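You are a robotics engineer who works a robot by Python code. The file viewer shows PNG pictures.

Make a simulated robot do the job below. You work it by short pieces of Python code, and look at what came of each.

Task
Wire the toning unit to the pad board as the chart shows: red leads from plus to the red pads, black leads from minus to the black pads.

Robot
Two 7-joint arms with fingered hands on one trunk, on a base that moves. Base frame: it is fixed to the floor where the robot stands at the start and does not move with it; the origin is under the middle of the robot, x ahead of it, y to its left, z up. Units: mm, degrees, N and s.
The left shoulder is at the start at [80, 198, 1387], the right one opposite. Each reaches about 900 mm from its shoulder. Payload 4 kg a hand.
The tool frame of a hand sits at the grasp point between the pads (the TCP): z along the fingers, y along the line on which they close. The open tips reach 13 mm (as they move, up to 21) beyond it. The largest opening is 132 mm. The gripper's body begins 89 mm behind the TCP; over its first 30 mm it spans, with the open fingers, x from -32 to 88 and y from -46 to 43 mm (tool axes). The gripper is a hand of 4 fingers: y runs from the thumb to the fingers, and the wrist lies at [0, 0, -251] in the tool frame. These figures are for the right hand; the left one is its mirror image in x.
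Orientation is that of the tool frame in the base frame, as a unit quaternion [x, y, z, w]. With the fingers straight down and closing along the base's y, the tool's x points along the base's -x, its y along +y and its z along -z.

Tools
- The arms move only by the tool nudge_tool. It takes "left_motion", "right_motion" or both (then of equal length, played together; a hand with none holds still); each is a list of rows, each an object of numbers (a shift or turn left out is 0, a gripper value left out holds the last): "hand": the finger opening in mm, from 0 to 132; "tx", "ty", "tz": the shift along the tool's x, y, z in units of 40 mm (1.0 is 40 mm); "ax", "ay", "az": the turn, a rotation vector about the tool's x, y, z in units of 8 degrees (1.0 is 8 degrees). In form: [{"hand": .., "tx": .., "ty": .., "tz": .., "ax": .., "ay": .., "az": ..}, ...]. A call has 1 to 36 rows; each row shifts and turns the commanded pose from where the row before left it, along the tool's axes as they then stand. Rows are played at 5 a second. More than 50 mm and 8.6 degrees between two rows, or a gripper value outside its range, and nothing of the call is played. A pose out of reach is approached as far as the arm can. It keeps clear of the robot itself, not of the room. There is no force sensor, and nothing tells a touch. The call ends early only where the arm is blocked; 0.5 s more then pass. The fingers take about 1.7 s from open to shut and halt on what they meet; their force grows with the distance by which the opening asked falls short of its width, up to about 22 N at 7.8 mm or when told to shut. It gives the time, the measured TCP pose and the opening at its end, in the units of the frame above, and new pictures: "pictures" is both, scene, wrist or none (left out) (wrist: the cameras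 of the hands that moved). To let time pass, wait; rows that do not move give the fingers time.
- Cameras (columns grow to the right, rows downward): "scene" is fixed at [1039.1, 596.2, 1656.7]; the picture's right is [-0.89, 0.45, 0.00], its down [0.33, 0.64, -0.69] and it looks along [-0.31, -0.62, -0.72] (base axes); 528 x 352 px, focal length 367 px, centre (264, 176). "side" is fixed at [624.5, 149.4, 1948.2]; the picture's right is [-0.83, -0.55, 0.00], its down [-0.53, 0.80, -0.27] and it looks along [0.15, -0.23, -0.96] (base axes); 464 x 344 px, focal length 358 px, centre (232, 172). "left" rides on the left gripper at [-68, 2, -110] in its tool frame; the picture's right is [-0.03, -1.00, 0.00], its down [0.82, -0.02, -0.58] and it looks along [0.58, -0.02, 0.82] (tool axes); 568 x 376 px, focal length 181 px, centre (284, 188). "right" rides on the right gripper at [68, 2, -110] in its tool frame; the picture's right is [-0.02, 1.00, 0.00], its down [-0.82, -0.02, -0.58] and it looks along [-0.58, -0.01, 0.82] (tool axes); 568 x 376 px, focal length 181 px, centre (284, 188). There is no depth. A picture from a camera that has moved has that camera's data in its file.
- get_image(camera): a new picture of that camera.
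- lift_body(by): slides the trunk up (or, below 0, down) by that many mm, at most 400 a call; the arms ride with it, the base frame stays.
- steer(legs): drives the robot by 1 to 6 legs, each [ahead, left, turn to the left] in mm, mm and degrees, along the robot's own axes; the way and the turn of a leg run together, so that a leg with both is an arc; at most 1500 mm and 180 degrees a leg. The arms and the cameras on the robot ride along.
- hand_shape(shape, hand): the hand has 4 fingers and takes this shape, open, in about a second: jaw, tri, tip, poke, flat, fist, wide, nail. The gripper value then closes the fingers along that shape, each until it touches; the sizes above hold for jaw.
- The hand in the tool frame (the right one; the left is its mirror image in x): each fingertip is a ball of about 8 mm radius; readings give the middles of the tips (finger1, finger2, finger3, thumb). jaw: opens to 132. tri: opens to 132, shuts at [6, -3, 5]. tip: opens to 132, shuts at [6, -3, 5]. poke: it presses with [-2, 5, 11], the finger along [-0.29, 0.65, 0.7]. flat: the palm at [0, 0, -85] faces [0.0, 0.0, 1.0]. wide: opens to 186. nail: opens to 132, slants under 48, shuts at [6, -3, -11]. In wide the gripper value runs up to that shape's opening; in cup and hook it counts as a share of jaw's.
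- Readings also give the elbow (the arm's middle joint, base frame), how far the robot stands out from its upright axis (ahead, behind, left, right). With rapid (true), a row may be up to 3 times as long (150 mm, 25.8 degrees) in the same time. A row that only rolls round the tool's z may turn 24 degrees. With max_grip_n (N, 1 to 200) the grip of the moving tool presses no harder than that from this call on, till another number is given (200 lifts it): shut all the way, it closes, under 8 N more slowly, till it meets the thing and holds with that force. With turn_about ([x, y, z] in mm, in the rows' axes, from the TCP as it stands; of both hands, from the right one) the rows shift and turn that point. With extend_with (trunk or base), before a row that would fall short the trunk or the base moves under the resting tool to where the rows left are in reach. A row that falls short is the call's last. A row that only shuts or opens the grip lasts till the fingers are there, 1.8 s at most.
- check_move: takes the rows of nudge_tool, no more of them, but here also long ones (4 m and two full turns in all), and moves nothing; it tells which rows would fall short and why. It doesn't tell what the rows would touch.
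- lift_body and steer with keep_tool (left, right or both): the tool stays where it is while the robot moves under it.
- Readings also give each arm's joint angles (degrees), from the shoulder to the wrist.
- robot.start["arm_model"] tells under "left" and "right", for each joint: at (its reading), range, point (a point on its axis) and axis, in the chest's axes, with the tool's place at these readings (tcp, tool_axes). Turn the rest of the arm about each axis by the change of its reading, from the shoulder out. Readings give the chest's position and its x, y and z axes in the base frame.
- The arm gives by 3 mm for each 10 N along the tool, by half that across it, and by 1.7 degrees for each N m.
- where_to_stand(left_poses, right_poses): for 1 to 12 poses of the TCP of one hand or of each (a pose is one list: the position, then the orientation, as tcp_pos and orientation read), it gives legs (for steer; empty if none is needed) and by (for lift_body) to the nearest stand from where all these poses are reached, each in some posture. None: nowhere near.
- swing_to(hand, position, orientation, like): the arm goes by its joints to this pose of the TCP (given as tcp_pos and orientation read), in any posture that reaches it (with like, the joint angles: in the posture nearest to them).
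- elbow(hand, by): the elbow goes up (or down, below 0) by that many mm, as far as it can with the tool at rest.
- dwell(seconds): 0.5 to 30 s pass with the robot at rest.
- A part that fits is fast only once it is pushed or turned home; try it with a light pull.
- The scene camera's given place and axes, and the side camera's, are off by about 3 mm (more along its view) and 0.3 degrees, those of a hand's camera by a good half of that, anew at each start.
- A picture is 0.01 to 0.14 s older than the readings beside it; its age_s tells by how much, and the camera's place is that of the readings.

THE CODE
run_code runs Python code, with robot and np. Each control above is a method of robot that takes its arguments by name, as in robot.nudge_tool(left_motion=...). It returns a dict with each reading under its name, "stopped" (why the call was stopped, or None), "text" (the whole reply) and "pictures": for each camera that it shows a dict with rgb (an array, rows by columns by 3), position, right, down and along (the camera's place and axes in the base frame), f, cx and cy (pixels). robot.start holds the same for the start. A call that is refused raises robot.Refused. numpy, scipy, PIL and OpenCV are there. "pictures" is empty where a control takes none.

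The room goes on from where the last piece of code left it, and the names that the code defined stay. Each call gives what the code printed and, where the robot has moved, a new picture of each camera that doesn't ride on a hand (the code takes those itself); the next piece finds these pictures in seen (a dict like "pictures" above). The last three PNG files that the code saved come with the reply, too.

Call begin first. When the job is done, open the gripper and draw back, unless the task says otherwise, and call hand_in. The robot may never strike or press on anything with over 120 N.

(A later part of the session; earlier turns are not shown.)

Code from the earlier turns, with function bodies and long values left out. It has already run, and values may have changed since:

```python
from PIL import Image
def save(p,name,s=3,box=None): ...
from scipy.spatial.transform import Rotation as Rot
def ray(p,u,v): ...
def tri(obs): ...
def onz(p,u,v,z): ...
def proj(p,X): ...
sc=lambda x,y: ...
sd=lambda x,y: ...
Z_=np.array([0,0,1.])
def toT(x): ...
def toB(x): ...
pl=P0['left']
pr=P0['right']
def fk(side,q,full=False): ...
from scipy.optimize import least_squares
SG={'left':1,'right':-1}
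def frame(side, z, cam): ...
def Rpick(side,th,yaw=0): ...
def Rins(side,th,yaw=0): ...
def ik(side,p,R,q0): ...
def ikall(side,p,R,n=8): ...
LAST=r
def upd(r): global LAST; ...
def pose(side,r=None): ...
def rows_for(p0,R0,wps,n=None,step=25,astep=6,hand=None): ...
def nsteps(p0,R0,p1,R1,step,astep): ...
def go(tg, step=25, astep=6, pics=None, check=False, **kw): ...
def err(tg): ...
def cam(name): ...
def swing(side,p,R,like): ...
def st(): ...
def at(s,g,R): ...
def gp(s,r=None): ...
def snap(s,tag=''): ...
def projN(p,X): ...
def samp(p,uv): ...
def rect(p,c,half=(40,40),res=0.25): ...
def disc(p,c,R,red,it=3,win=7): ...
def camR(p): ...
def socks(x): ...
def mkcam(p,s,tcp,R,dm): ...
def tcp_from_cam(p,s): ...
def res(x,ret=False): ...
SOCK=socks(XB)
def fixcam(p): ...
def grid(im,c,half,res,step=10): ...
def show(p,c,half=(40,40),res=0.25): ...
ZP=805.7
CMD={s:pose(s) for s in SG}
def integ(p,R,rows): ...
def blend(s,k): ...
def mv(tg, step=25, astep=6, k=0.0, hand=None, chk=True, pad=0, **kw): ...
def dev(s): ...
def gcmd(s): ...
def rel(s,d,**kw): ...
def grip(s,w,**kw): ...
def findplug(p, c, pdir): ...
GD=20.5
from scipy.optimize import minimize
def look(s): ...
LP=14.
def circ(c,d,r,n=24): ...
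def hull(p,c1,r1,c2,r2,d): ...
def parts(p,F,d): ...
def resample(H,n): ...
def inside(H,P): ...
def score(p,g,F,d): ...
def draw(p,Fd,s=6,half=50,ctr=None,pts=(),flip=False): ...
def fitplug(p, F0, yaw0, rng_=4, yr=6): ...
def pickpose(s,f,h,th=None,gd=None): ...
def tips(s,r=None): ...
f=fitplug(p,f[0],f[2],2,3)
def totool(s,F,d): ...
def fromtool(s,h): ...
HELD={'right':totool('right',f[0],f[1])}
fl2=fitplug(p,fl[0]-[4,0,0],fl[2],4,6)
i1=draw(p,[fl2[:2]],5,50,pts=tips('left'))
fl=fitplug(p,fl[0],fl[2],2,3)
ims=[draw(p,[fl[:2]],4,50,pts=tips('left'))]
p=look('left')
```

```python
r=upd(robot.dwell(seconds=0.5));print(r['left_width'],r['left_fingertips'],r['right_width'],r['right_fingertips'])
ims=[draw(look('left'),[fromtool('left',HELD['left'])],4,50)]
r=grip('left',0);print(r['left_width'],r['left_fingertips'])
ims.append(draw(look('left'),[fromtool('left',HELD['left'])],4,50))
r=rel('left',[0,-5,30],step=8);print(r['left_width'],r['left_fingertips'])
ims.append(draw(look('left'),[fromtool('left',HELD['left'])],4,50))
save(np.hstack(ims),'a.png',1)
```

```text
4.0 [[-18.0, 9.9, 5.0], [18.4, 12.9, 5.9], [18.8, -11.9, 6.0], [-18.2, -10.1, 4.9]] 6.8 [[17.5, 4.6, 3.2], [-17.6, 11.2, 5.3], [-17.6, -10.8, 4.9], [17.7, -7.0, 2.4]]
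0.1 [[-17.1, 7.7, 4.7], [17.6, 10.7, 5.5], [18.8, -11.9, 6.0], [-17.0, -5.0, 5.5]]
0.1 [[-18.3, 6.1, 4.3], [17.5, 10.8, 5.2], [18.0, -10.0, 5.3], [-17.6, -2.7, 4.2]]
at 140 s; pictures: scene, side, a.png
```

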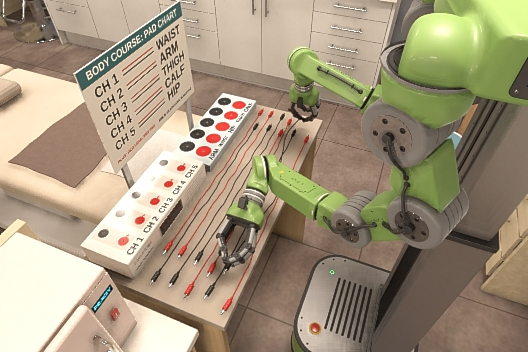

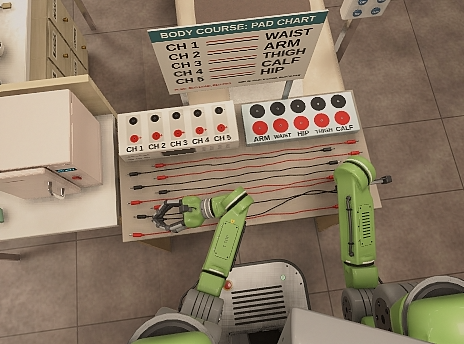

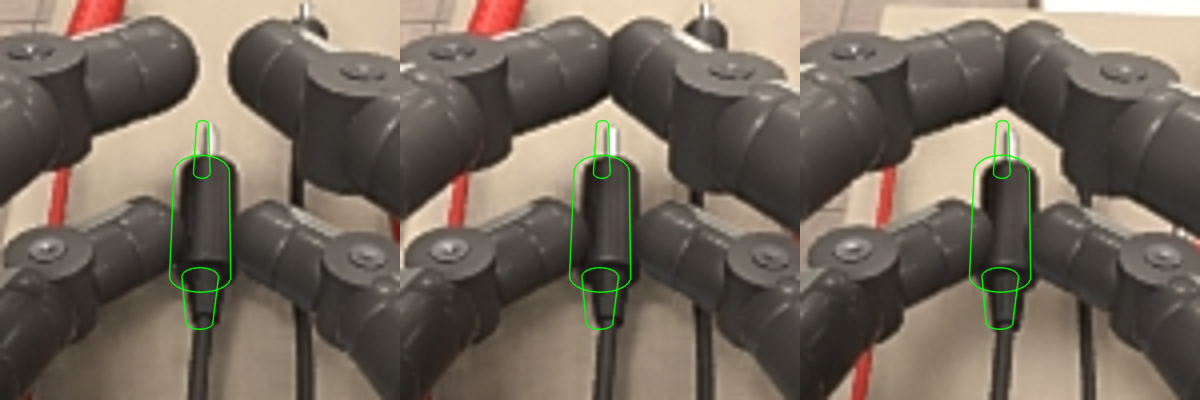

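```python
mv({'left':at('left',[500,735,920],Rpick('left',25)),'right':at('right',[500,200,920],Rpick('right',20))},step=12,astep=4,k=.3)
mv({'left':at('left',[600,700,980],Rins('left',70)),'right':at('right',[600,230,960],Rins('right',70))},step=12,astep=4,k=.3)
st();print(LAST['left_fingertips'],LAST['right_fingertips'])
pl,pr=look('left'),look('right')
save(np.hstack([draw(pl,[fromtool('left',HELD['left'])],5,50),draw(pr,[fromtool('right',HELD['right'])],5,50)]),'a.png',1)
save(cam('scene'),'s.png',3,(50,50,400,330))
save(np.vstack([pl['rgb'][::-1,::-1],pr['rgb'][::-1,::-1]]),'b.png',1.6)
```

```text
STOPPED: stopped in row 16 (right hand): the arm was blocked; the commanded pose is now the measured one
Traceback (most recent call last):
  File "code25", line 3, in <module>
    mv({'left':at('left',[600,700,980],Rins('left',70)),'right':at('right',[600,230,960],Rins('right',70))},step=12,astep=4,k=.3)
    ~~^^^^^^^^^^^^^^^^^^^^^^^^^^^^^^^^^^^^^^^^^^^^^^^^^^^^^^^^^^^^^^^^^^^^^^^^^^^^^^^^^^^^^^^^^^^^^^^^^^^^^^^^^^^^^^^^^^^^^^^^^^^
  File "code14", line 25, in mv
    raise RuntimeError(r['text'])
RuntimeError: t: 146.1
left_tcp_pos: [901.3, 60.9, 957.2]
left_orientation: [0.709, -0.7, 0.057, -0.059]
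left_width: 0.1
left_shape: jaw
left_fingertips: [[-18.3, 6.1, 4.3], [17.8, 4.5, 3.1], [18.0, -5.1, 2.2], [-17.6, -2.7, 4.2]]
left_joint angles: [3.2, -42.1, 96.1, 63.8, 50.3, -144.7, -79.0]
left_elbow: [657.7, 269.8, 1094.8]
right_tcp_pos: [514.9, -274.6, 946.8]
right_orientation: [0.073, 0.995, -0.072, 0.012]
right_width: 6.8
right_shape: jaw
right_fingertips: [[17.5, 4.6, 3.2], [-17.6, 11.2, 5.3], [-17.6, -10.8, 4.9], [17.7, -7.0, 2.4]]
right_joint angles: [7.9, -43.3, 95.7, 63.7, 49.3, -139.2, -86.7]
right_elbow: [350.7, 5.6, 1091.8]
left joints allow a turn about the tool's z of: [100.0, -250.0]
right joints allow a turn about the tool's z of: [250.0, -100.0]
trunk travel left (down, up): [-699.0, 141.0]
robot x, y, heading: [427.2, 226.9, -49.1]
stands out: [490.0, 275.0, 299.0, 321.0]
chest position: [429.4, 228.9, 1289.1]
chest axes: [[0.6557, -0.755, -0.0014], [0.755, 0.6557, 0.0001], [0.0008, -0.0011, 1.0]]
stopped in row 16 (right hand): the arm was blocked; the commanded pose is now the measured one
at 146 s; pictures: scene, side
```

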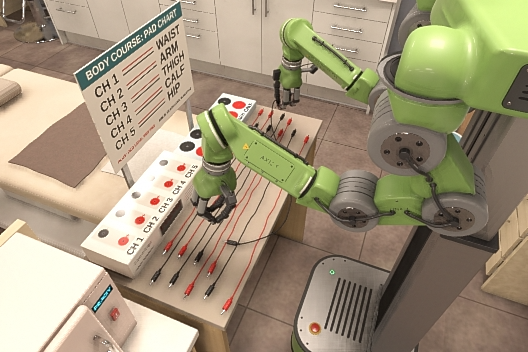

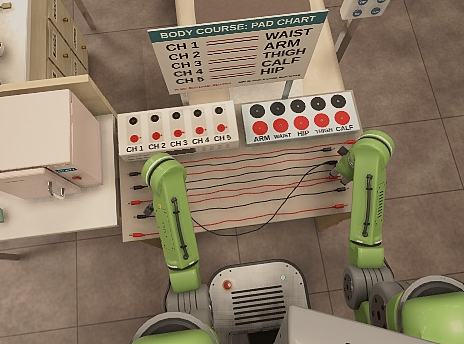

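```python
st()
pl,pr=look('left'),look('right')
save(cam('side'),'s.png',5,(110,120,390,260))
save(np.vstack([pl['rgb'][::-1,::-1],pr['rgb'][::-1,::-1]]),'b.png',1.8)
save(draw(pr,[fromtool('right',HELD['right'])],5,50),'a.png',1)
```

```text
left [545.34 720.17 957.2 ] z [0.1, 0.13, -0.99] w 0.1 q [3.2, -42.1, 96.1, 63.8, 50.3, -144.7, -79.0] elb [ 227.87  673.38 1094.8 ]
right [545.05 208.45 946.8 ] z [0.12, -0.09, -0.99] w 6.8 q [7.9, -43.3, 95.7, 63.7, 49.3, -139.2, -86.7] elb [ 225.85  268.35 1091.8 ]
chest [ 108.96  474.24 1289.1 ] t 146.1
at 146 s; pictures: s.png, b.png, a.png
```

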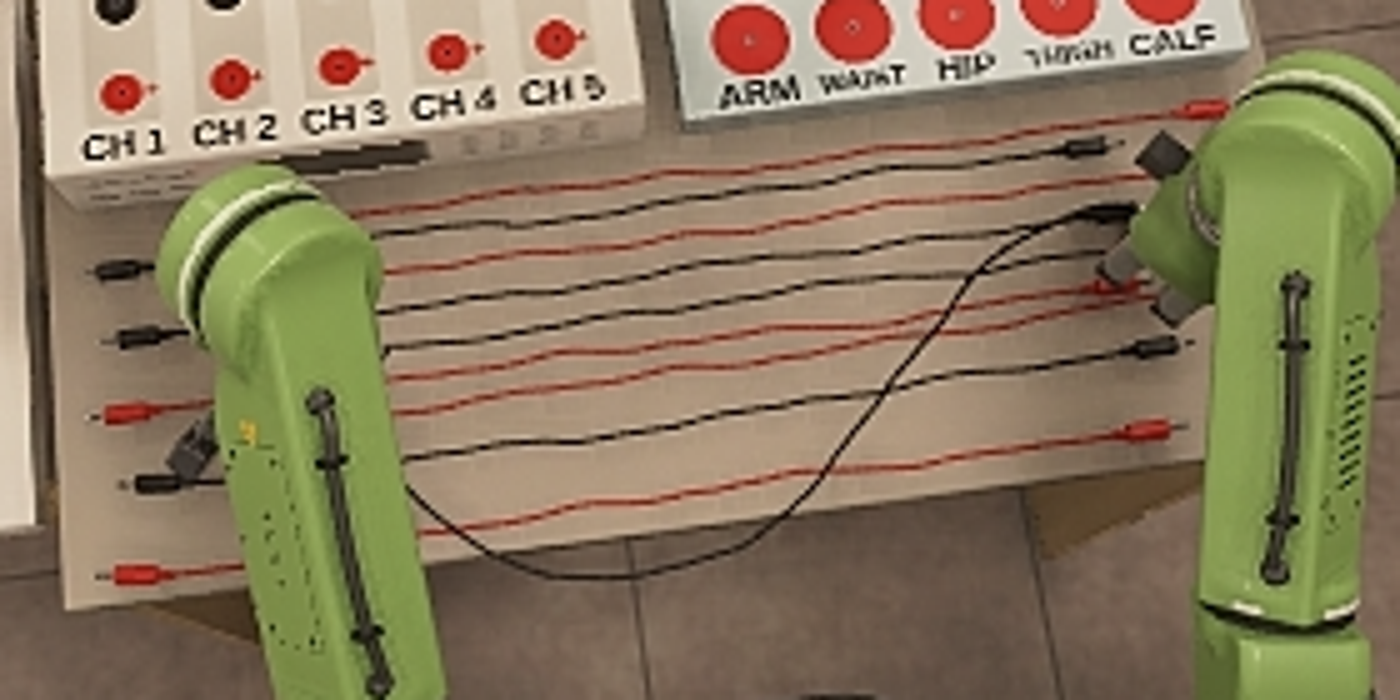

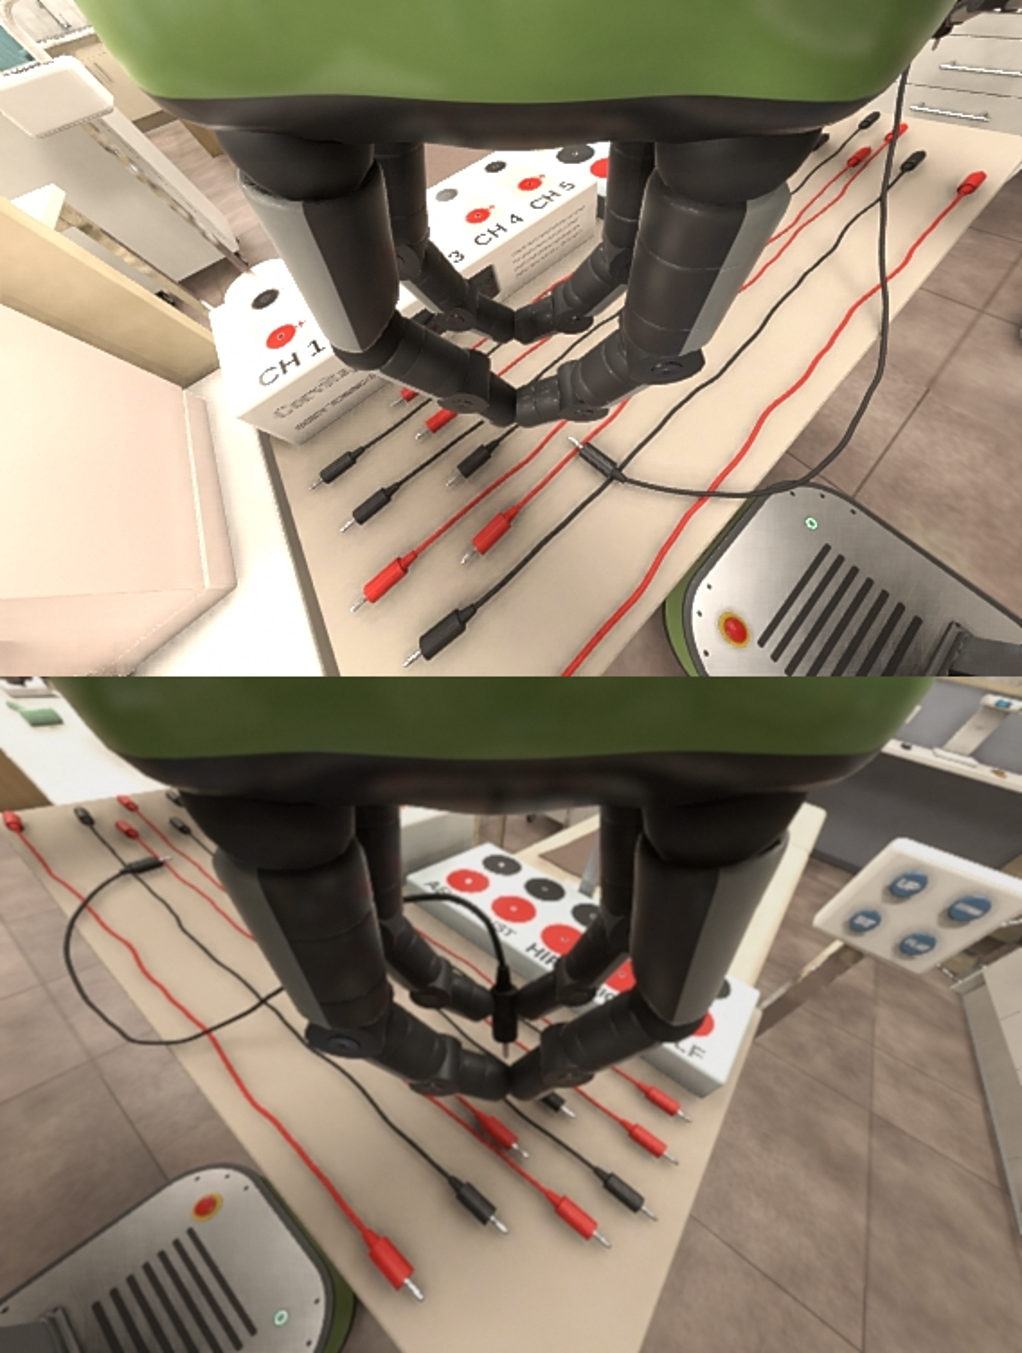

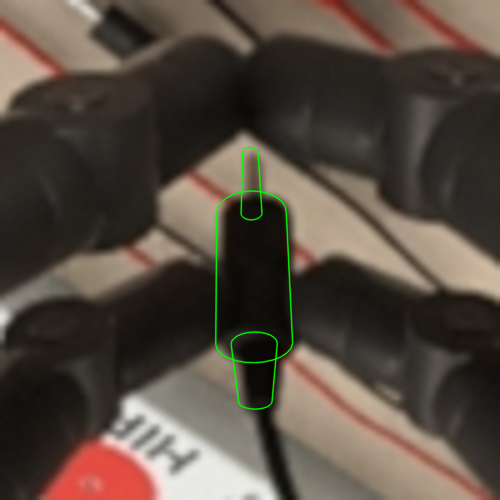

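```python
r=upd(robot.lift_body(by=90,keep_tool='both'));print(r['text'][-200:]);st()
for s in SG: CMD[s]=pose(s)
grip('left',40)
mv({'left':at('left',[520,790,900],Rpick('left',35)),'right':at('right',[500,190,900],Rpick('right',20))},step=12,astep=4,k=.3)
st()
save(cam('side'),'s.png',4,(110,120,390,260))
pl=look('left');save(pl,'l.png',2)
```

```text
, heading: [427.2, 226.9, -49.1]
stands out: [489.0, 275.0, 299.0, 321.0]
chest position: [428.1, 229.3, 1295.1]
chest axes: [[0.6557, -0.755, -0.0013], [0.755, 0.6557, 0.0001], [0.0008, -0.001, 1.0]]
left [544.7  721.26 956.2 ] z [0.1, 0.13, -0.99] w 0.1 q [3.2, -42.4, 95.2, 64.1, 48.8, -142.7, -80.4] elb [ 228.36  673.48 1098.8 ]
right [544.75 208.71 944.9 ] z [0.12, -0.09, -0.99] w 8.1 q [7.9, -44.2, 95.8, 63.1, 47.2, -136.3, -88.6] elb [ 222.99  272.83 1102.2 ]
chest [ 107.8   473.53 1295.1 ] t 148.6
left [520.19 801.14 914.2 ] z [-0.0, 0.57, -0.82] w 39.5 q [-2.4, -33.0, 69.6, 76.8, 18.3, -142.6, -136.1] elb [ 221.95  670.84 1032.4 ]
right [500.12 176.88 911.8 ] z [0.0, -0.34, -0.94] w 7.5 q [2.8, -43.8, 83.1, 74.3, 36.3, -144.6, -133.6] elb [ 202.37  276.7  1061.9 ]
chest [ 108.82  475.16 1288.  ] t 153.6
at 154 s; pictures: scene, side, s.png, l.png
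```

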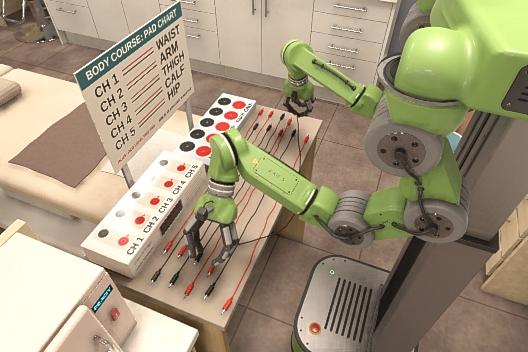

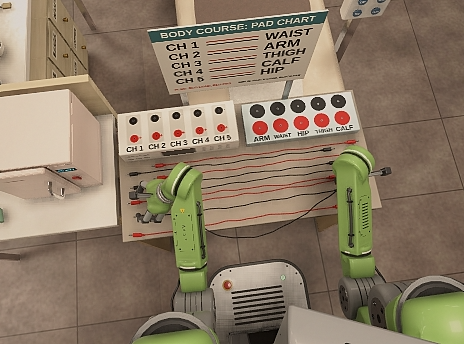

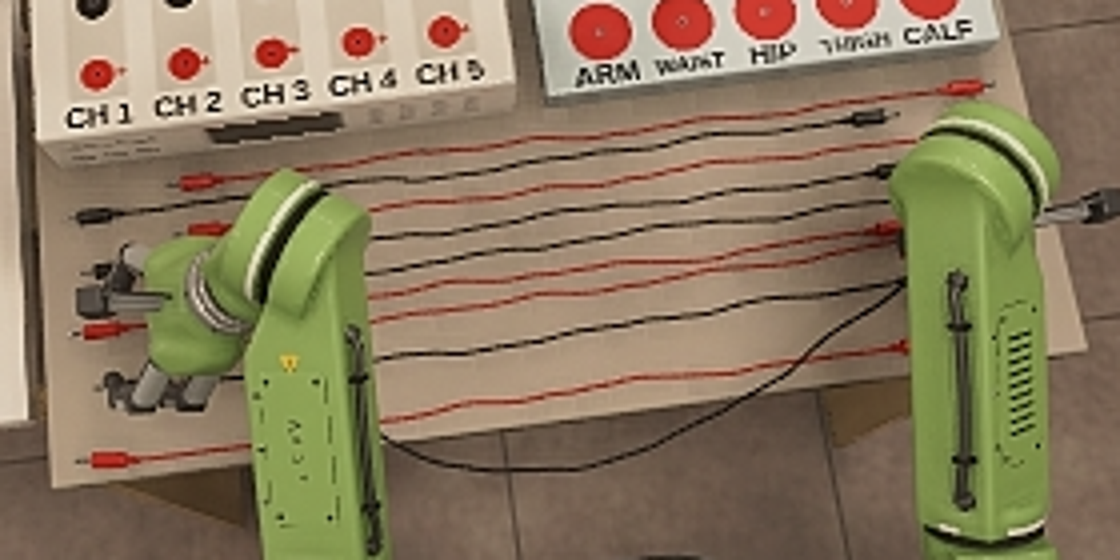

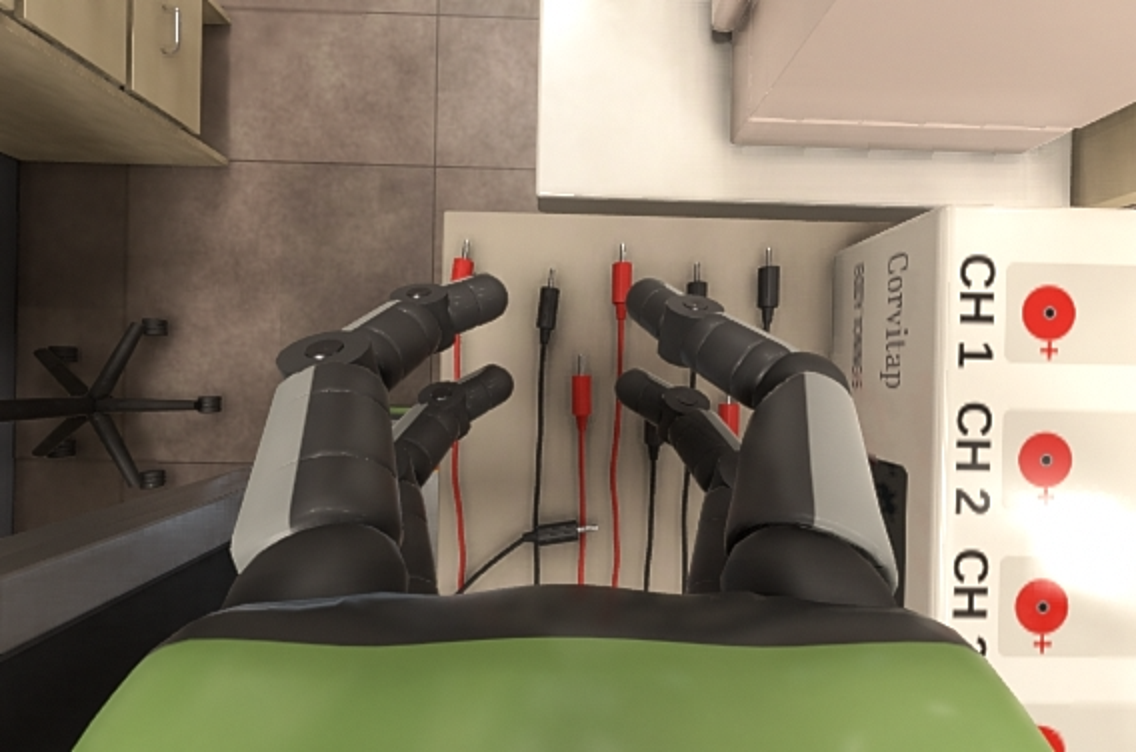

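```python
def body(by):
    r=upd(robot.lift_body(by=by))
    for s in SG: CMD[s]=pose(s)
mv({'left':at('left',[490,740,860],Rpick('left',35)),'right':at('right',[480,130,845],Rpick('right',45))},step=10,astep=4,k=.3)
body(50)
mv({'left':at('left',[490,720,880],Rpick('left',35)),'right':at('right',[478,100,845],Rpick('right',50))},step=10,astep=4,k=.3)
ims=[]
for l in (75,50):
    mv({'right':at('right',[478,l,845],Rpick('right',50))},step=6)
    ims.append(show(look('left'),[490,680,ZP],(70,90),.3))
save(np.hstack(ims),'a.png',1);st()
save(draw(look('right'),[fromtool('right',HELD['right'])],5,50),'b.png',1)
```

```text
left [490.14 731.06 894.7 ] z [0.0, 0.57, -0.82] w 39.5 q [-15.5, -38.4, 66.8, 72.5, 16.8, -137.7, -121.2] elb [ 191.39  667.99 1080.4 ]
right [479.76  41.27 862.  ] z [-0.01, -0.76, -0.65] w 7.5 q [8.3, -35.6, 54.1, 72.2, -17.9, -101.6, -154.2] elb [ 176.51  277.59 1058.3 ]
chest [ 107.15  473.69 1343.3 ] t 162.3
at 163 s; pictures: scene, side, a.png, b.png
```

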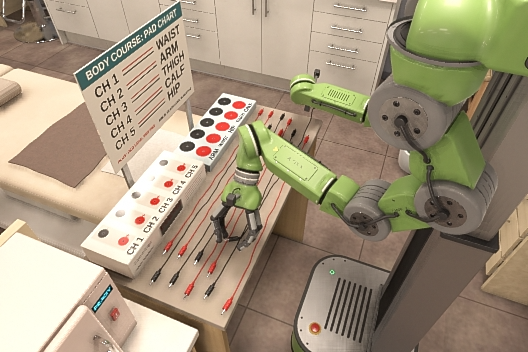

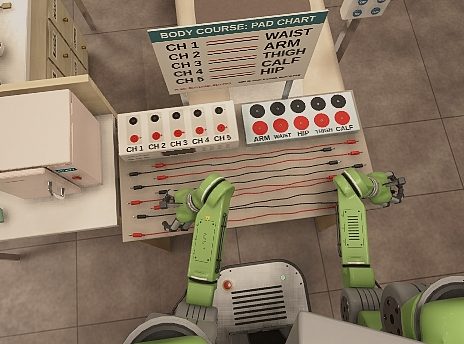

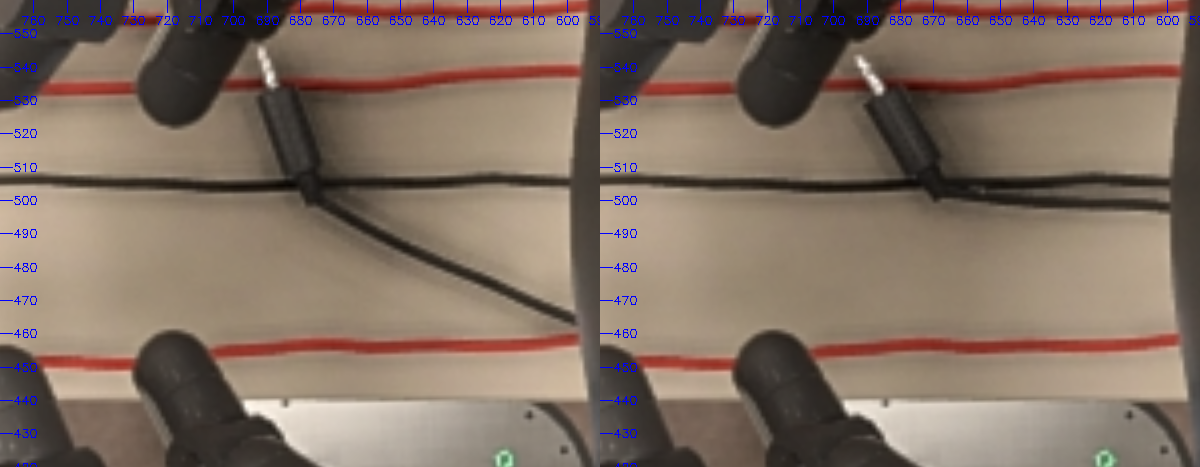

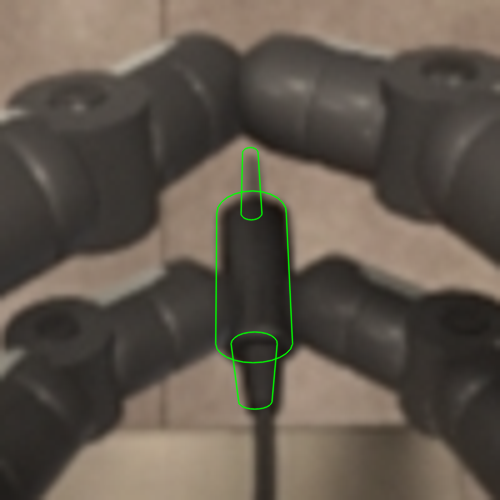

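```python
def dirv(yaw,pit=0): 
    y,t=np.radians([yaw,pit]);return np.array([np.cos(y)*np.cos(t),np.sin(y)*np.cos(t),np.sin(t)])
def fit3(ps,F0,yaw0,pit0=0,free=(1,1,1,1,1)):
    gs=[np.sqrt(p['rgb'][...,1].astype(float)) for p in ps];x0=np.r_[F0,yaw0,pit0].astype(float);idx=np.nonzero(free)[0]
    def full(y): x=x0.copy();x[idx]=y;return x
    f=lambda y:-np.mean([score(p,g,full(y)[:3],dirv(*full(y)[3:])) for p,g in zip(ps,gs)])
    y=x0[idx]
    for sc_ in (1.5,.7):
        s=minimize(f,y,method='Nelder-Mead',options=dict(initial_simplex=np.vstack([y,y+sc_*np.diag(np.array([1,1,1,3,3.])[idx])]),xatol=.03,fatol=1e-3,maxiter=600));y=s.x
    x=full(y);return x[:3],dirv(*x[3:]),x[3],-s.fun,x[4]
mv({'right':at('right',[478,130,900],Rpick('right',25))},step=8,astep=3,k=.3)
mv({'left':at('left',[520,680,850],Rpick('left',35))},step=15,k=.3)
pa=look('left')
mv({'left':at('left',[520,680,850],Rpick('left',60,-55))},step=15,k=.3)
pb=look('left');st()
ZP0=ZP;ZP=809.;fa=fitplug(pa,[531,685],32,6,12);ZP=ZP0;print(fa)
f=fit3([pa,pb],fa[0],fa[2]);print(f)
save(np.hstack([draw(pa,[f[:2]],5,50),draw(pb,[f[:2]],5,50)]),'a.png',1)
```

```text
STOPPED: stopped in row 6 (right hand): the arm was blocked; the commanded pose is now the measured one
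Traceback (most recent call last):
  File "code29", line 12, in <module>
    mv({'right':at('right',[478,130,900],Rpick('right',25))},step=8,astep=3,k=.3)
    ~~^^^^^^^^^^^^^^^^^^^^^^^^^^^^^^^^^^^^^^^^^^^^^^^^^^^^^^^^^^^^^^^^^^^^^^^^^^^
  File "code14", line 25, in mv
    raise RuntimeError(r['text'])
RuntimeError: t: 164.1
left_tcp_pos: [873.3, 109.7, 894.7]
left_orientation: [-0.334, 0.894, 0.105, 0.281]
left_width: 39.5
left_shape: jaw
left_fingertips: [[-18.4, 26.2, 4.7], [18.2, 27.3, 5.5], [18.2, -27.2, 4.5], [-18.1, -28.2, 4.7]]
left_joint angles: [-15.5, -38.4, 66.8, 72.5, 16.8, -137.7, -121.2]
left_elbow: [629.7, 293.8, 1080.4]
right_tcp_pos: [364.7, -316.6, 880.9]
right_orientation: [-0.328, 0.877, -0.123, -0.328]
right_width: 7.5
right_shape: jaw
right_fingertips: [[17.7, 3.8, 1.8], [-17.6, 11.2, 5.3], [-17.7, -10.6, 3.7], [17.7, -7.0, 2.4]]
right_joint angles: [8.5, -39.7, 60.3, 76.7, -5.2, -109.2, -156.0]
right_elbow: [324.1, 54.3, 1068.3]
right joints allow a turn about the tool's z of: [320.0, -10.0]
trunk travel left (down, up): [-751.0, 89.0]
robot x, y, heading: [427.2, 226.9, -49.1]
stands out: [449.0, 275.0, 292.0, 435.0]
chest position: [427.8, 229.8, 1343.3]
chest axes: [[0.6557, -0.755, -0.0011], [0.755, 0.6557, 0.0003], [0.0005, -0.001, 1.0]]
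stopped in row 6 (right hand): the arm was blocked; the commanded pose is now the measured one
at 164 s; pictures: scene, side
```

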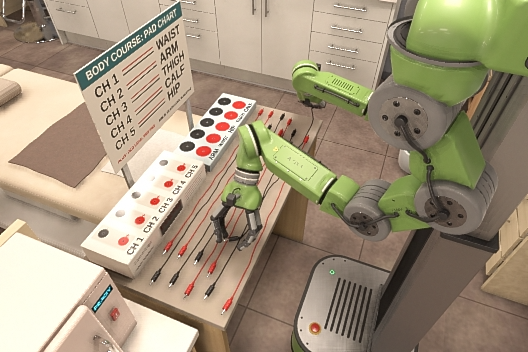

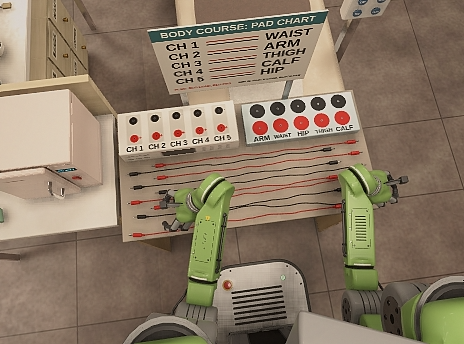

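```python
st();pr=look('right')
a=np.array(Image.fromarray(cam('side')['rgb']).crop((250,100,464,344)).resize((856,976),Image.BICUBIC));save(a,'s.png',1)
save(cam('scene'),'c.png',3.5,(230,0,528,280))
save(np.hstack([np.array(Image.fromarray(pr['rgb']).resize((755,500))),draw(pr,[fromtool('right',HELD['right'])],5,50)]),'b.png',1)
```

```text
left [490.14 731.06 894.7 ] z [0.0, 0.57, -0.82] w 39.5 q [-15.5, -38.4, 66.8, 72.5, 16.8, -137.7, -121.2] elb [ 191.39  667.99 1080.4 ]
right [478.21  67.53 880.9 ] z [0.0, -0.66, -0.75] w 7.5 q [8.5, -39.7, 60.3, 76.7, -5.2, -109.2, -156.0] elb [ 171.65  280.23 1068.3 ]
chest [ 107.23  473.63 1343.3 ] t 164.1
at 164 s; pictures: s.png, c.png, b.png
```

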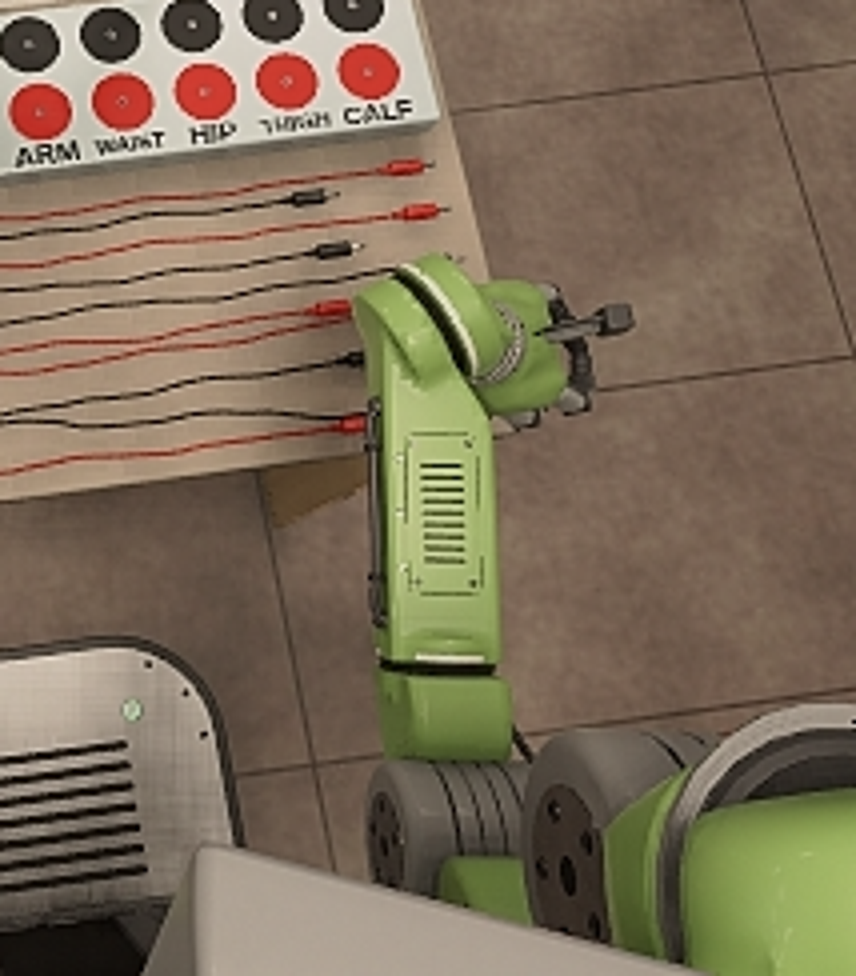

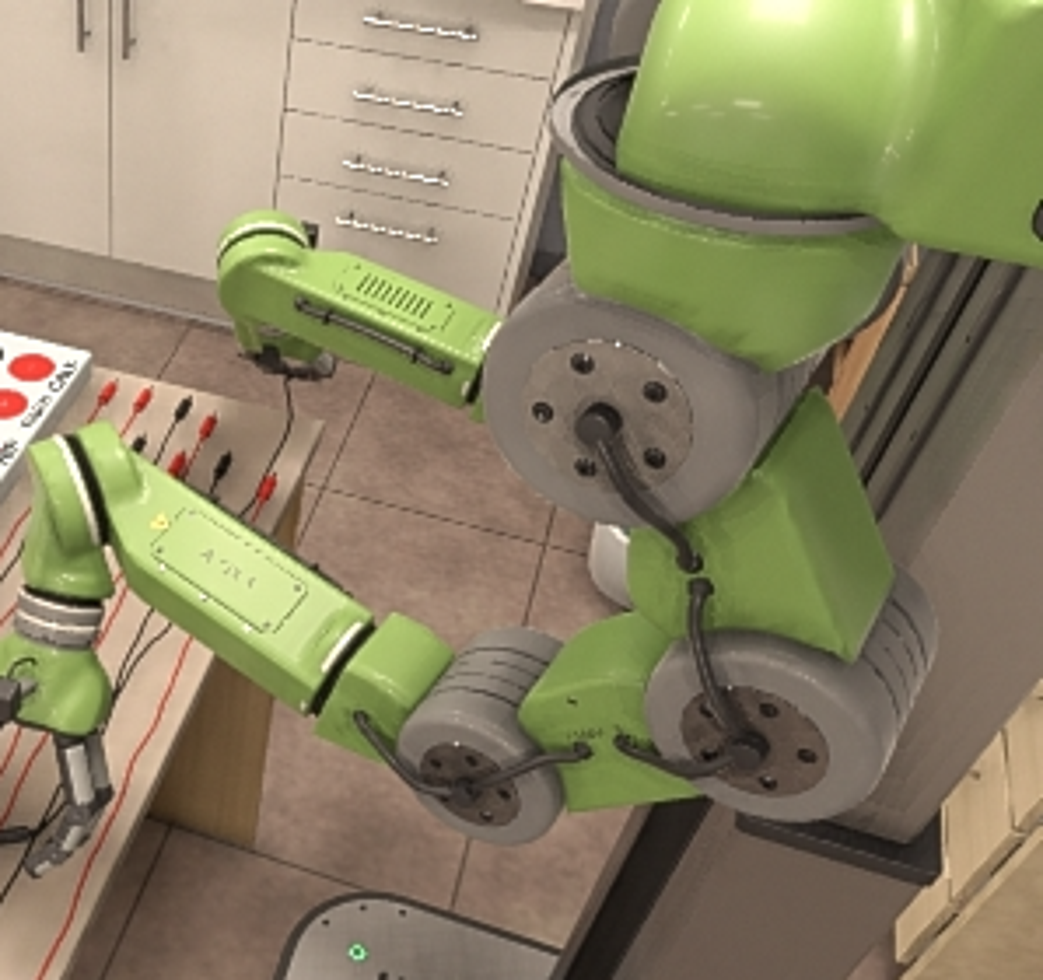

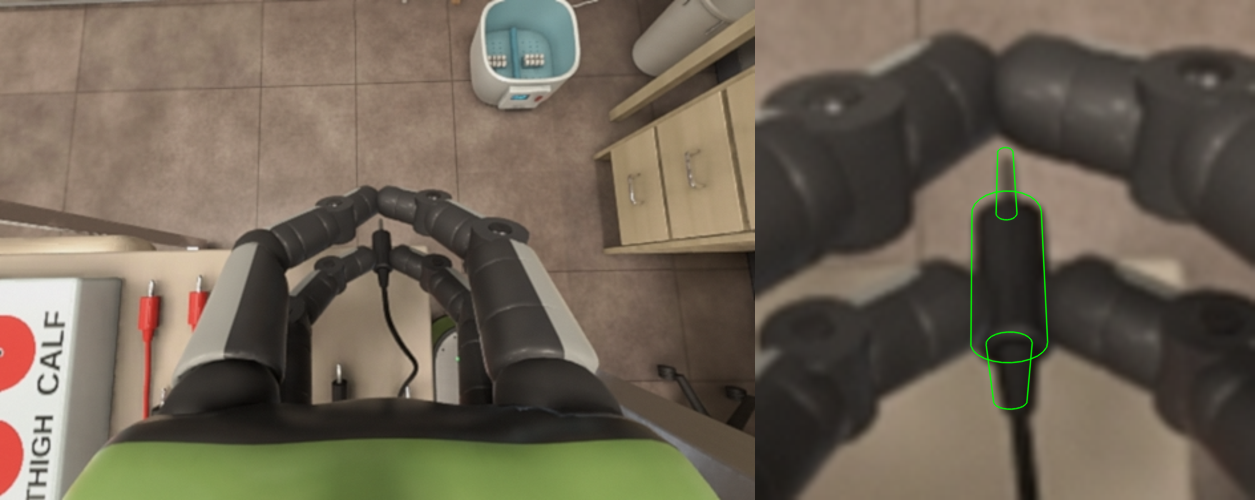

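```python
def mvf(tg,tries=3,**kw):
    # free-air move; a stop is tried again only if the hand is still on its straight way
    for t in range(tries):
        st0={s:CMD[s][0].copy() for s in tg}
        try: return mv(tg,**kw)
        except RuntimeError as e:
            if 'blocked' not in str(e) or t==tries-1: raise
            for s in tg:
                u=tg[s][0]-st0[s];L=np.linalg.norm(u);u=u/max(L,1e-6);w=CMD[s][0]-st0[s]
                print('  stop at',s,CMD[s][0],'off line',np.linalg.norm(w-u*(w@u)).round(1),'q',LAST[s+'_joint angles'])
                if np.linalg.norm(w-u*(w@u))>6: raise
def fit_held(s,p=None,h=None,prior=(.7,.7,1.0,2.,2.5),w=0.06):
    # plug pose in the tool frame from the hand camera, with a prior on the last estimate
    p=p or look(s);h=h or HELD[s];g=np.sqrt(p['rgb'][...,1].astype(float));P,R=p['tcp'],p['R']
    c0=h[0]-h[1]*GD
    def mk(x):
        d=Rot.from_rotvec(np.radians([x[3],x[4],0])).apply(h[1]);return c0+x[:3]+d*GD,d
    def f(x):
        F,d=mk(x);return -score(p,g,P+R@F,R@d)+w*np.sum((x/np.array(prior))**2)/2
    x=np.zeros(5)
    for sc_ in(1,.5):
        r=minimize(f,x,method='Nelder-Mead',options=dict(initial_simplex=np.vstack([x,x+sc_*np.diag([1,1,1,3,3.])]),xatol=.03,fatol=1e-3,maxiter=500));x=r.x
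    return mk(x),x,-r.fun
mvf({'right':at('right',[540,170,920],Rpick('right',30))},step=10,astep=2.5,k=.3)
mvf({'right':at('right',[650,330,930],Rins('right',70))},step=12,astep=3,k=.3)
st()
pr=look('right');h,x,sc_=fit_held('right',pr);print(h,x,sc_)
save(np.hstack([draw(pr,[fromtool('right',HELD['right'])],5,50),draw(pr,[fromtool('right',h)],5,50)]),'a.png',1)
```

```text
left [490.12 731.34 894.6 ] z [0.0, 0.57, -0.82] w 39.5 q [-15.6, -38.5, 66.8, 72.6, 16.8, -137.7, -121.2] elb [ 191.39  667.99 1080.4 ]
right [631.61 330.89 928.1 ] z [0.34, 0.0, -0.94] w 7.4 q [-8.5, -32.9, 81.3, 57.7, 30.2, -104.4, -48.8] elb [ 242.76  282.01 1117.7 ]
chest [ 107.55  474.15 1343.3 ] t 174.3
(array([-15.74,   0.82,  26.04]), array([ 0.28, -0.01,  0.96])) [-0.76  1.    0.07  0.79 -3.73] 3.184633234742362
at 174 s; pictures: scene, side, a.png
```

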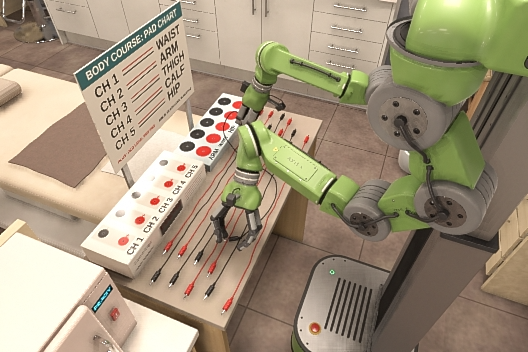

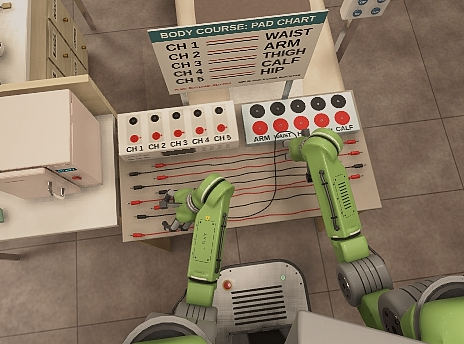

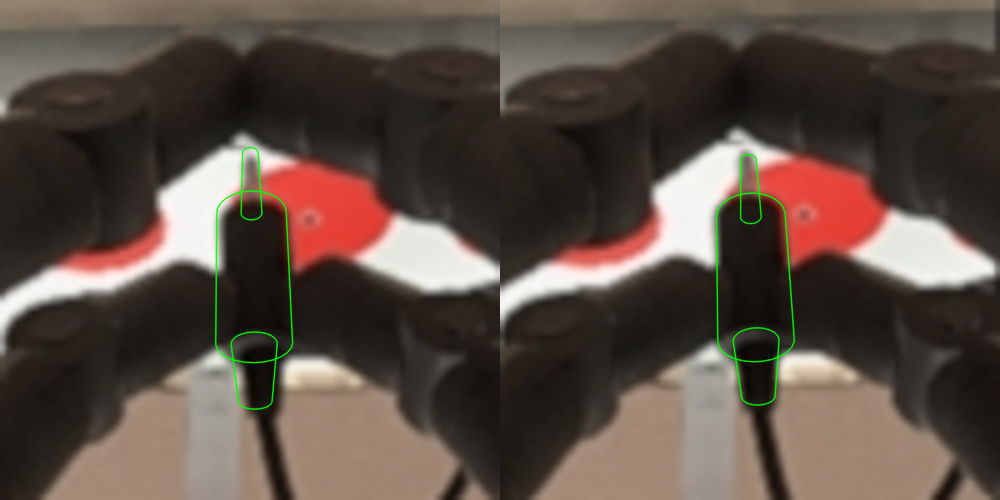

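```python
HELD['right']=h
def inspose(s,X,hgt,yaw=0,h=None):
    # pose that puts the pin upright with its tip hgt over X
    F,d=h or HELD[s];R=Rins(s,70,yaw);v=R@d;ax=np.cross(v,-Z_);R=Rot.from_rotvec(ax/np.linalg.norm(ax)*np.arcsin(np.linalg.norm(ax))).as_matrix()@R
    return (np.array(X)+Z_*hgt-R@(F+d*LP),R)
def tipw(s): F,d=fromtool(s,HELD[s]);return F+d*LP
def loc(p,verbose=True):
    # true camera = assumed camera + shift ; solved from the visible discs
    ob=[]
    for k,c in SOCK.items():
        if np.linalg.norm(c-p['position'])>330: continue
        d=disc(p,c,12.5 if k[0]=='U' else 25.3,k[-1]=='r',win=5)
        if d and d[2]<0.35 and abs(d[1]-(12.5 if k[0]=='U' else 25.3))<.8: ob.append((k,projN(p,d[0])))
    if not ob: return None
    def cm(x):
        q=dict(p);Rr=Rot.from_rotvec(np.radians(x[3:])).as_matrix();q['position']=p['tcp']+x[:3]+Rr@(p['position']-p['tcp'])
        for k in('right','down','along'): q[k]=Rr@p[k]
        return q
    f=lambda x:np.r_[np.concatenate([projN(cm(x),SOCK[k])-uv for k,uv in ob])/.15,x/[1.5,1.5,1.5,.25,.25,.25]]
    r=least_squares(f,np.zeros(6),loss='soft_l1',f_scale=2)
    if verbose: print('  loc',[k for k,_ in ob],r.x,'res',np.abs(r.fun[:-6]*.15).max().round(2))
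    return r.x
def view(s,key,sh=(0,0,0),sc=8,half=32):
    p=look(s);F,d=fromtool(s,HELD[s]);X=SOCK[key]-np.array(sh)
    ctr=projN(p,F+d*4);return p,np.hstack([draw(p,[],sc,half,ctr=ctr,flip=True),draw(p,[(F,d)],sc,half,ctr=ctr,pts=[X,F+d*LP],flip=True)])
mvf({'right':inspose('right',SOCK['ARMk']-[45,0,0],70)},step=12,astep=3,k=.3)
mvf({'right':inspose('right',SOCK['ARMk'],30)},step=10,astep=3,k=.3)
x=loc(look('right'))
mv({'right':inspose('right',SOCK['ARMk'],12)},step=6)
p,im=view('right','ARMk');x=loc(p);print(dev('right'))
save(im,'a.png',1);save(p['rgb'][::-1,::-1],'b.png',2)
```

```text
loc ['U4k', 'U5r', 'U5k', 'ARMr', 'WAISTr', 'HIPr', 'HIPk', 'THIGHk'] [ 0.17 -0.27  1.07 -0.01 -0.06 -0.11] res 0.3
  loc ['U4k', 'U5r', 'U5k', 'HIPk', 'THIGHk'] [-0.45 -0.05 -0.21 -0.03 -0.13 -0.14] res 0.07
[-0.8  -0.16  0.77  0.04 -0.17 -0.05]
at 181 s; pictures: scene, side, a.png, b.png
```

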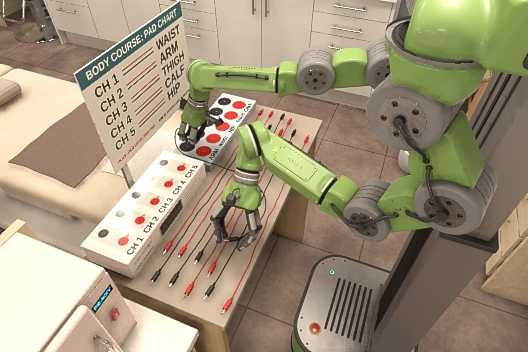

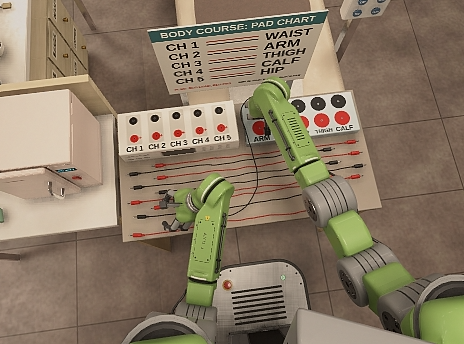

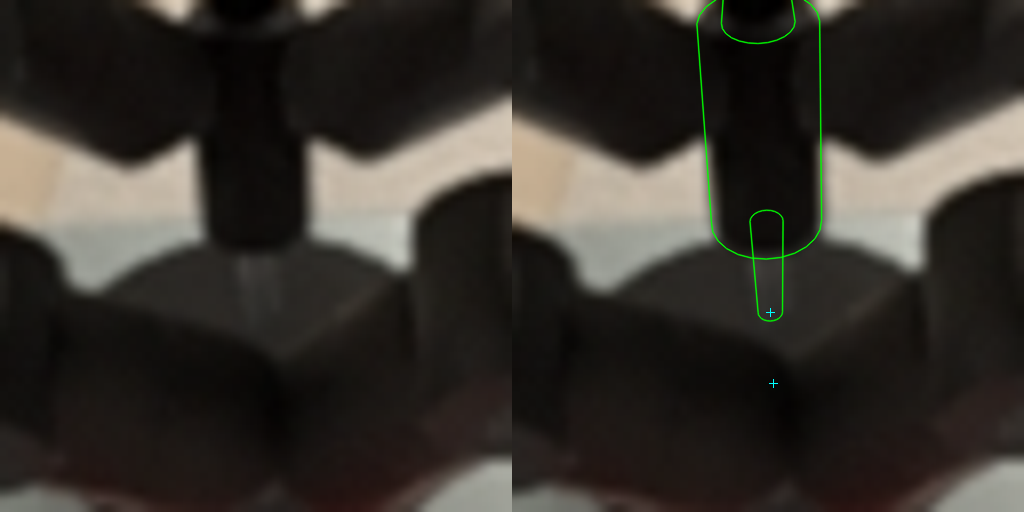

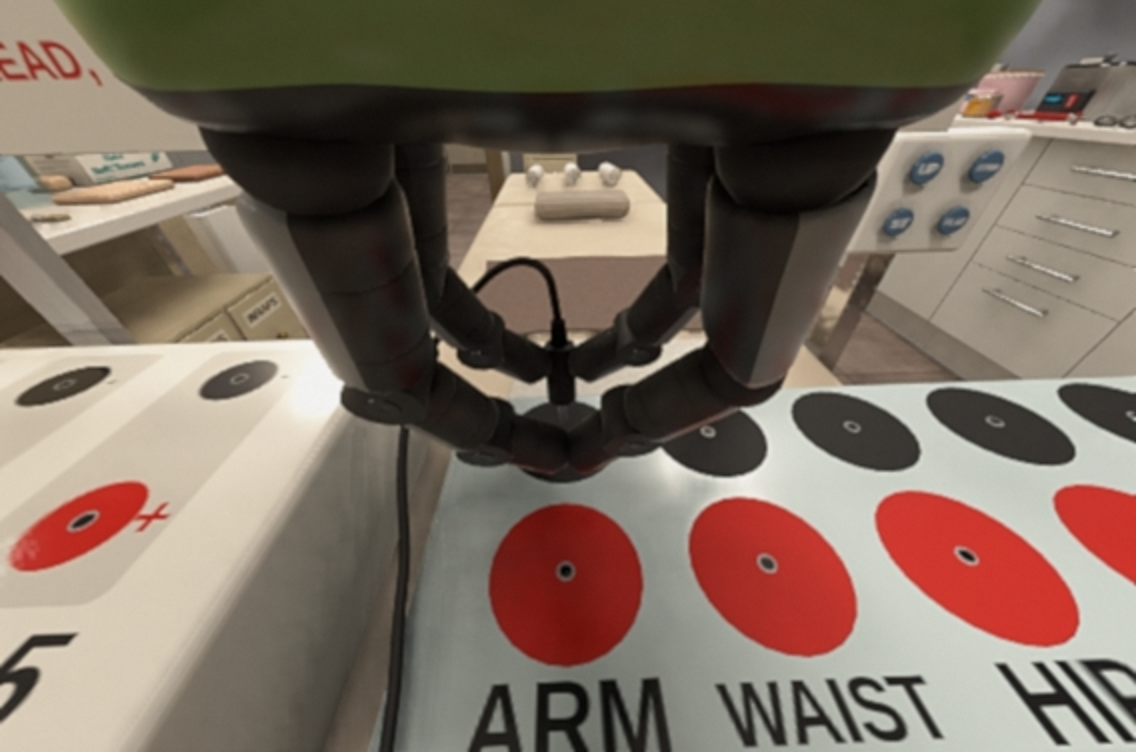

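```python
def gam(p,g=.5):
    q=dict(p);q['rgb']=(255*(p['rgb']/255.)**g).astype(np.uint8);return q
def view(s,key,sh=(0,0,0),sc=9,half=24,g=.5,both=True):
    p=look(s);F,d=fromtool(s,HELD[s]);X=SOCK[key]-np.array(sh);q=gam(p,g)
    ctr=projN(p,F-d*4);a=draw(q,[(F,d)],sc,half,ctr=ctr,pts=[X,F+d*LP],flip=True)
    return p,(np.hstack([draw(q,[],sc,half,ctr=ctr,flip=True),a]) if both else a)
sh=x[:3]
mv({'right':inspose('right',SOCK['ARMk']-sh,2.5)},step=4)
p,im=view('right','ARMk',sh);x=loc(p);print(dev('right'))
save(im,'a.png',1.3)
```

```text
loc ['U5k', 'ARMr', 'WAISTr', 'HIPr', 'HIPk', 'THIGHk'] [-0.22 -0.29  0.6   0.01 -0.16 -0.16] res 0.07
[-0.37 -0.71  0.96  0.21 -0.23 -0.18]
at 182 s; pictures: scene, side, a.png
```

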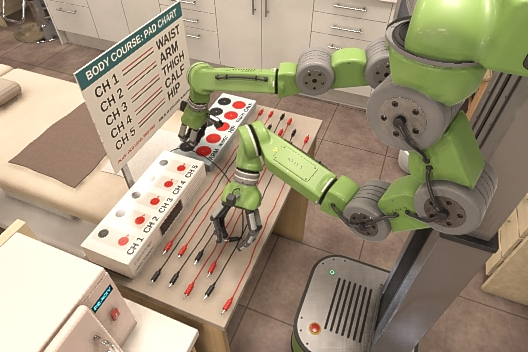

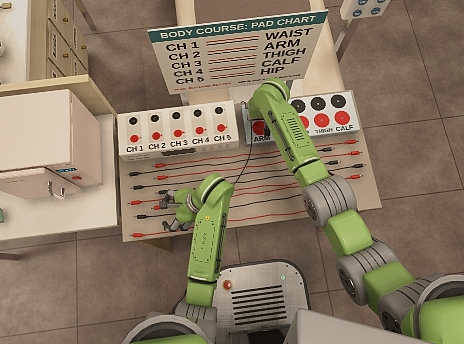

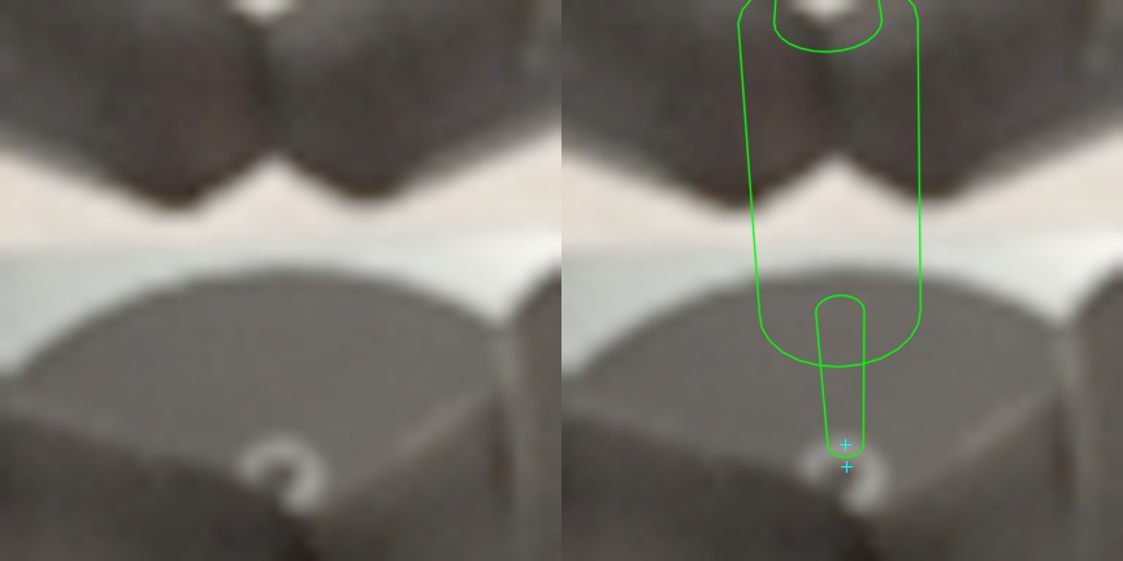

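```python
print(LAST['right_width'],LAST['right_fingertips'])
p0=look('right')
rel('right',[-10,0,30],step=10)
grip('right',40)
mvf({'right':at('right',[760,380,960],Rins('right',80))},step=12,astep=3)
p=look('right')
save(np.vstack([gam(p0,.7)['rgb'][::-1,::-1],gam(p,.7)['rgb'][::-1,::-1]]),'a.png',1.8)
save(cam('side'),'s.png',4,(110,70,390,260))
```

```text
6.3 [[17.7, 3.8, 1.8], [-18.0, 6.4, 3.0], [-18.2, -5.4, 2.1], [17.7, -7.0, 2.4]]
at 188 s; pictures: scene, side, a.png, s.png
```

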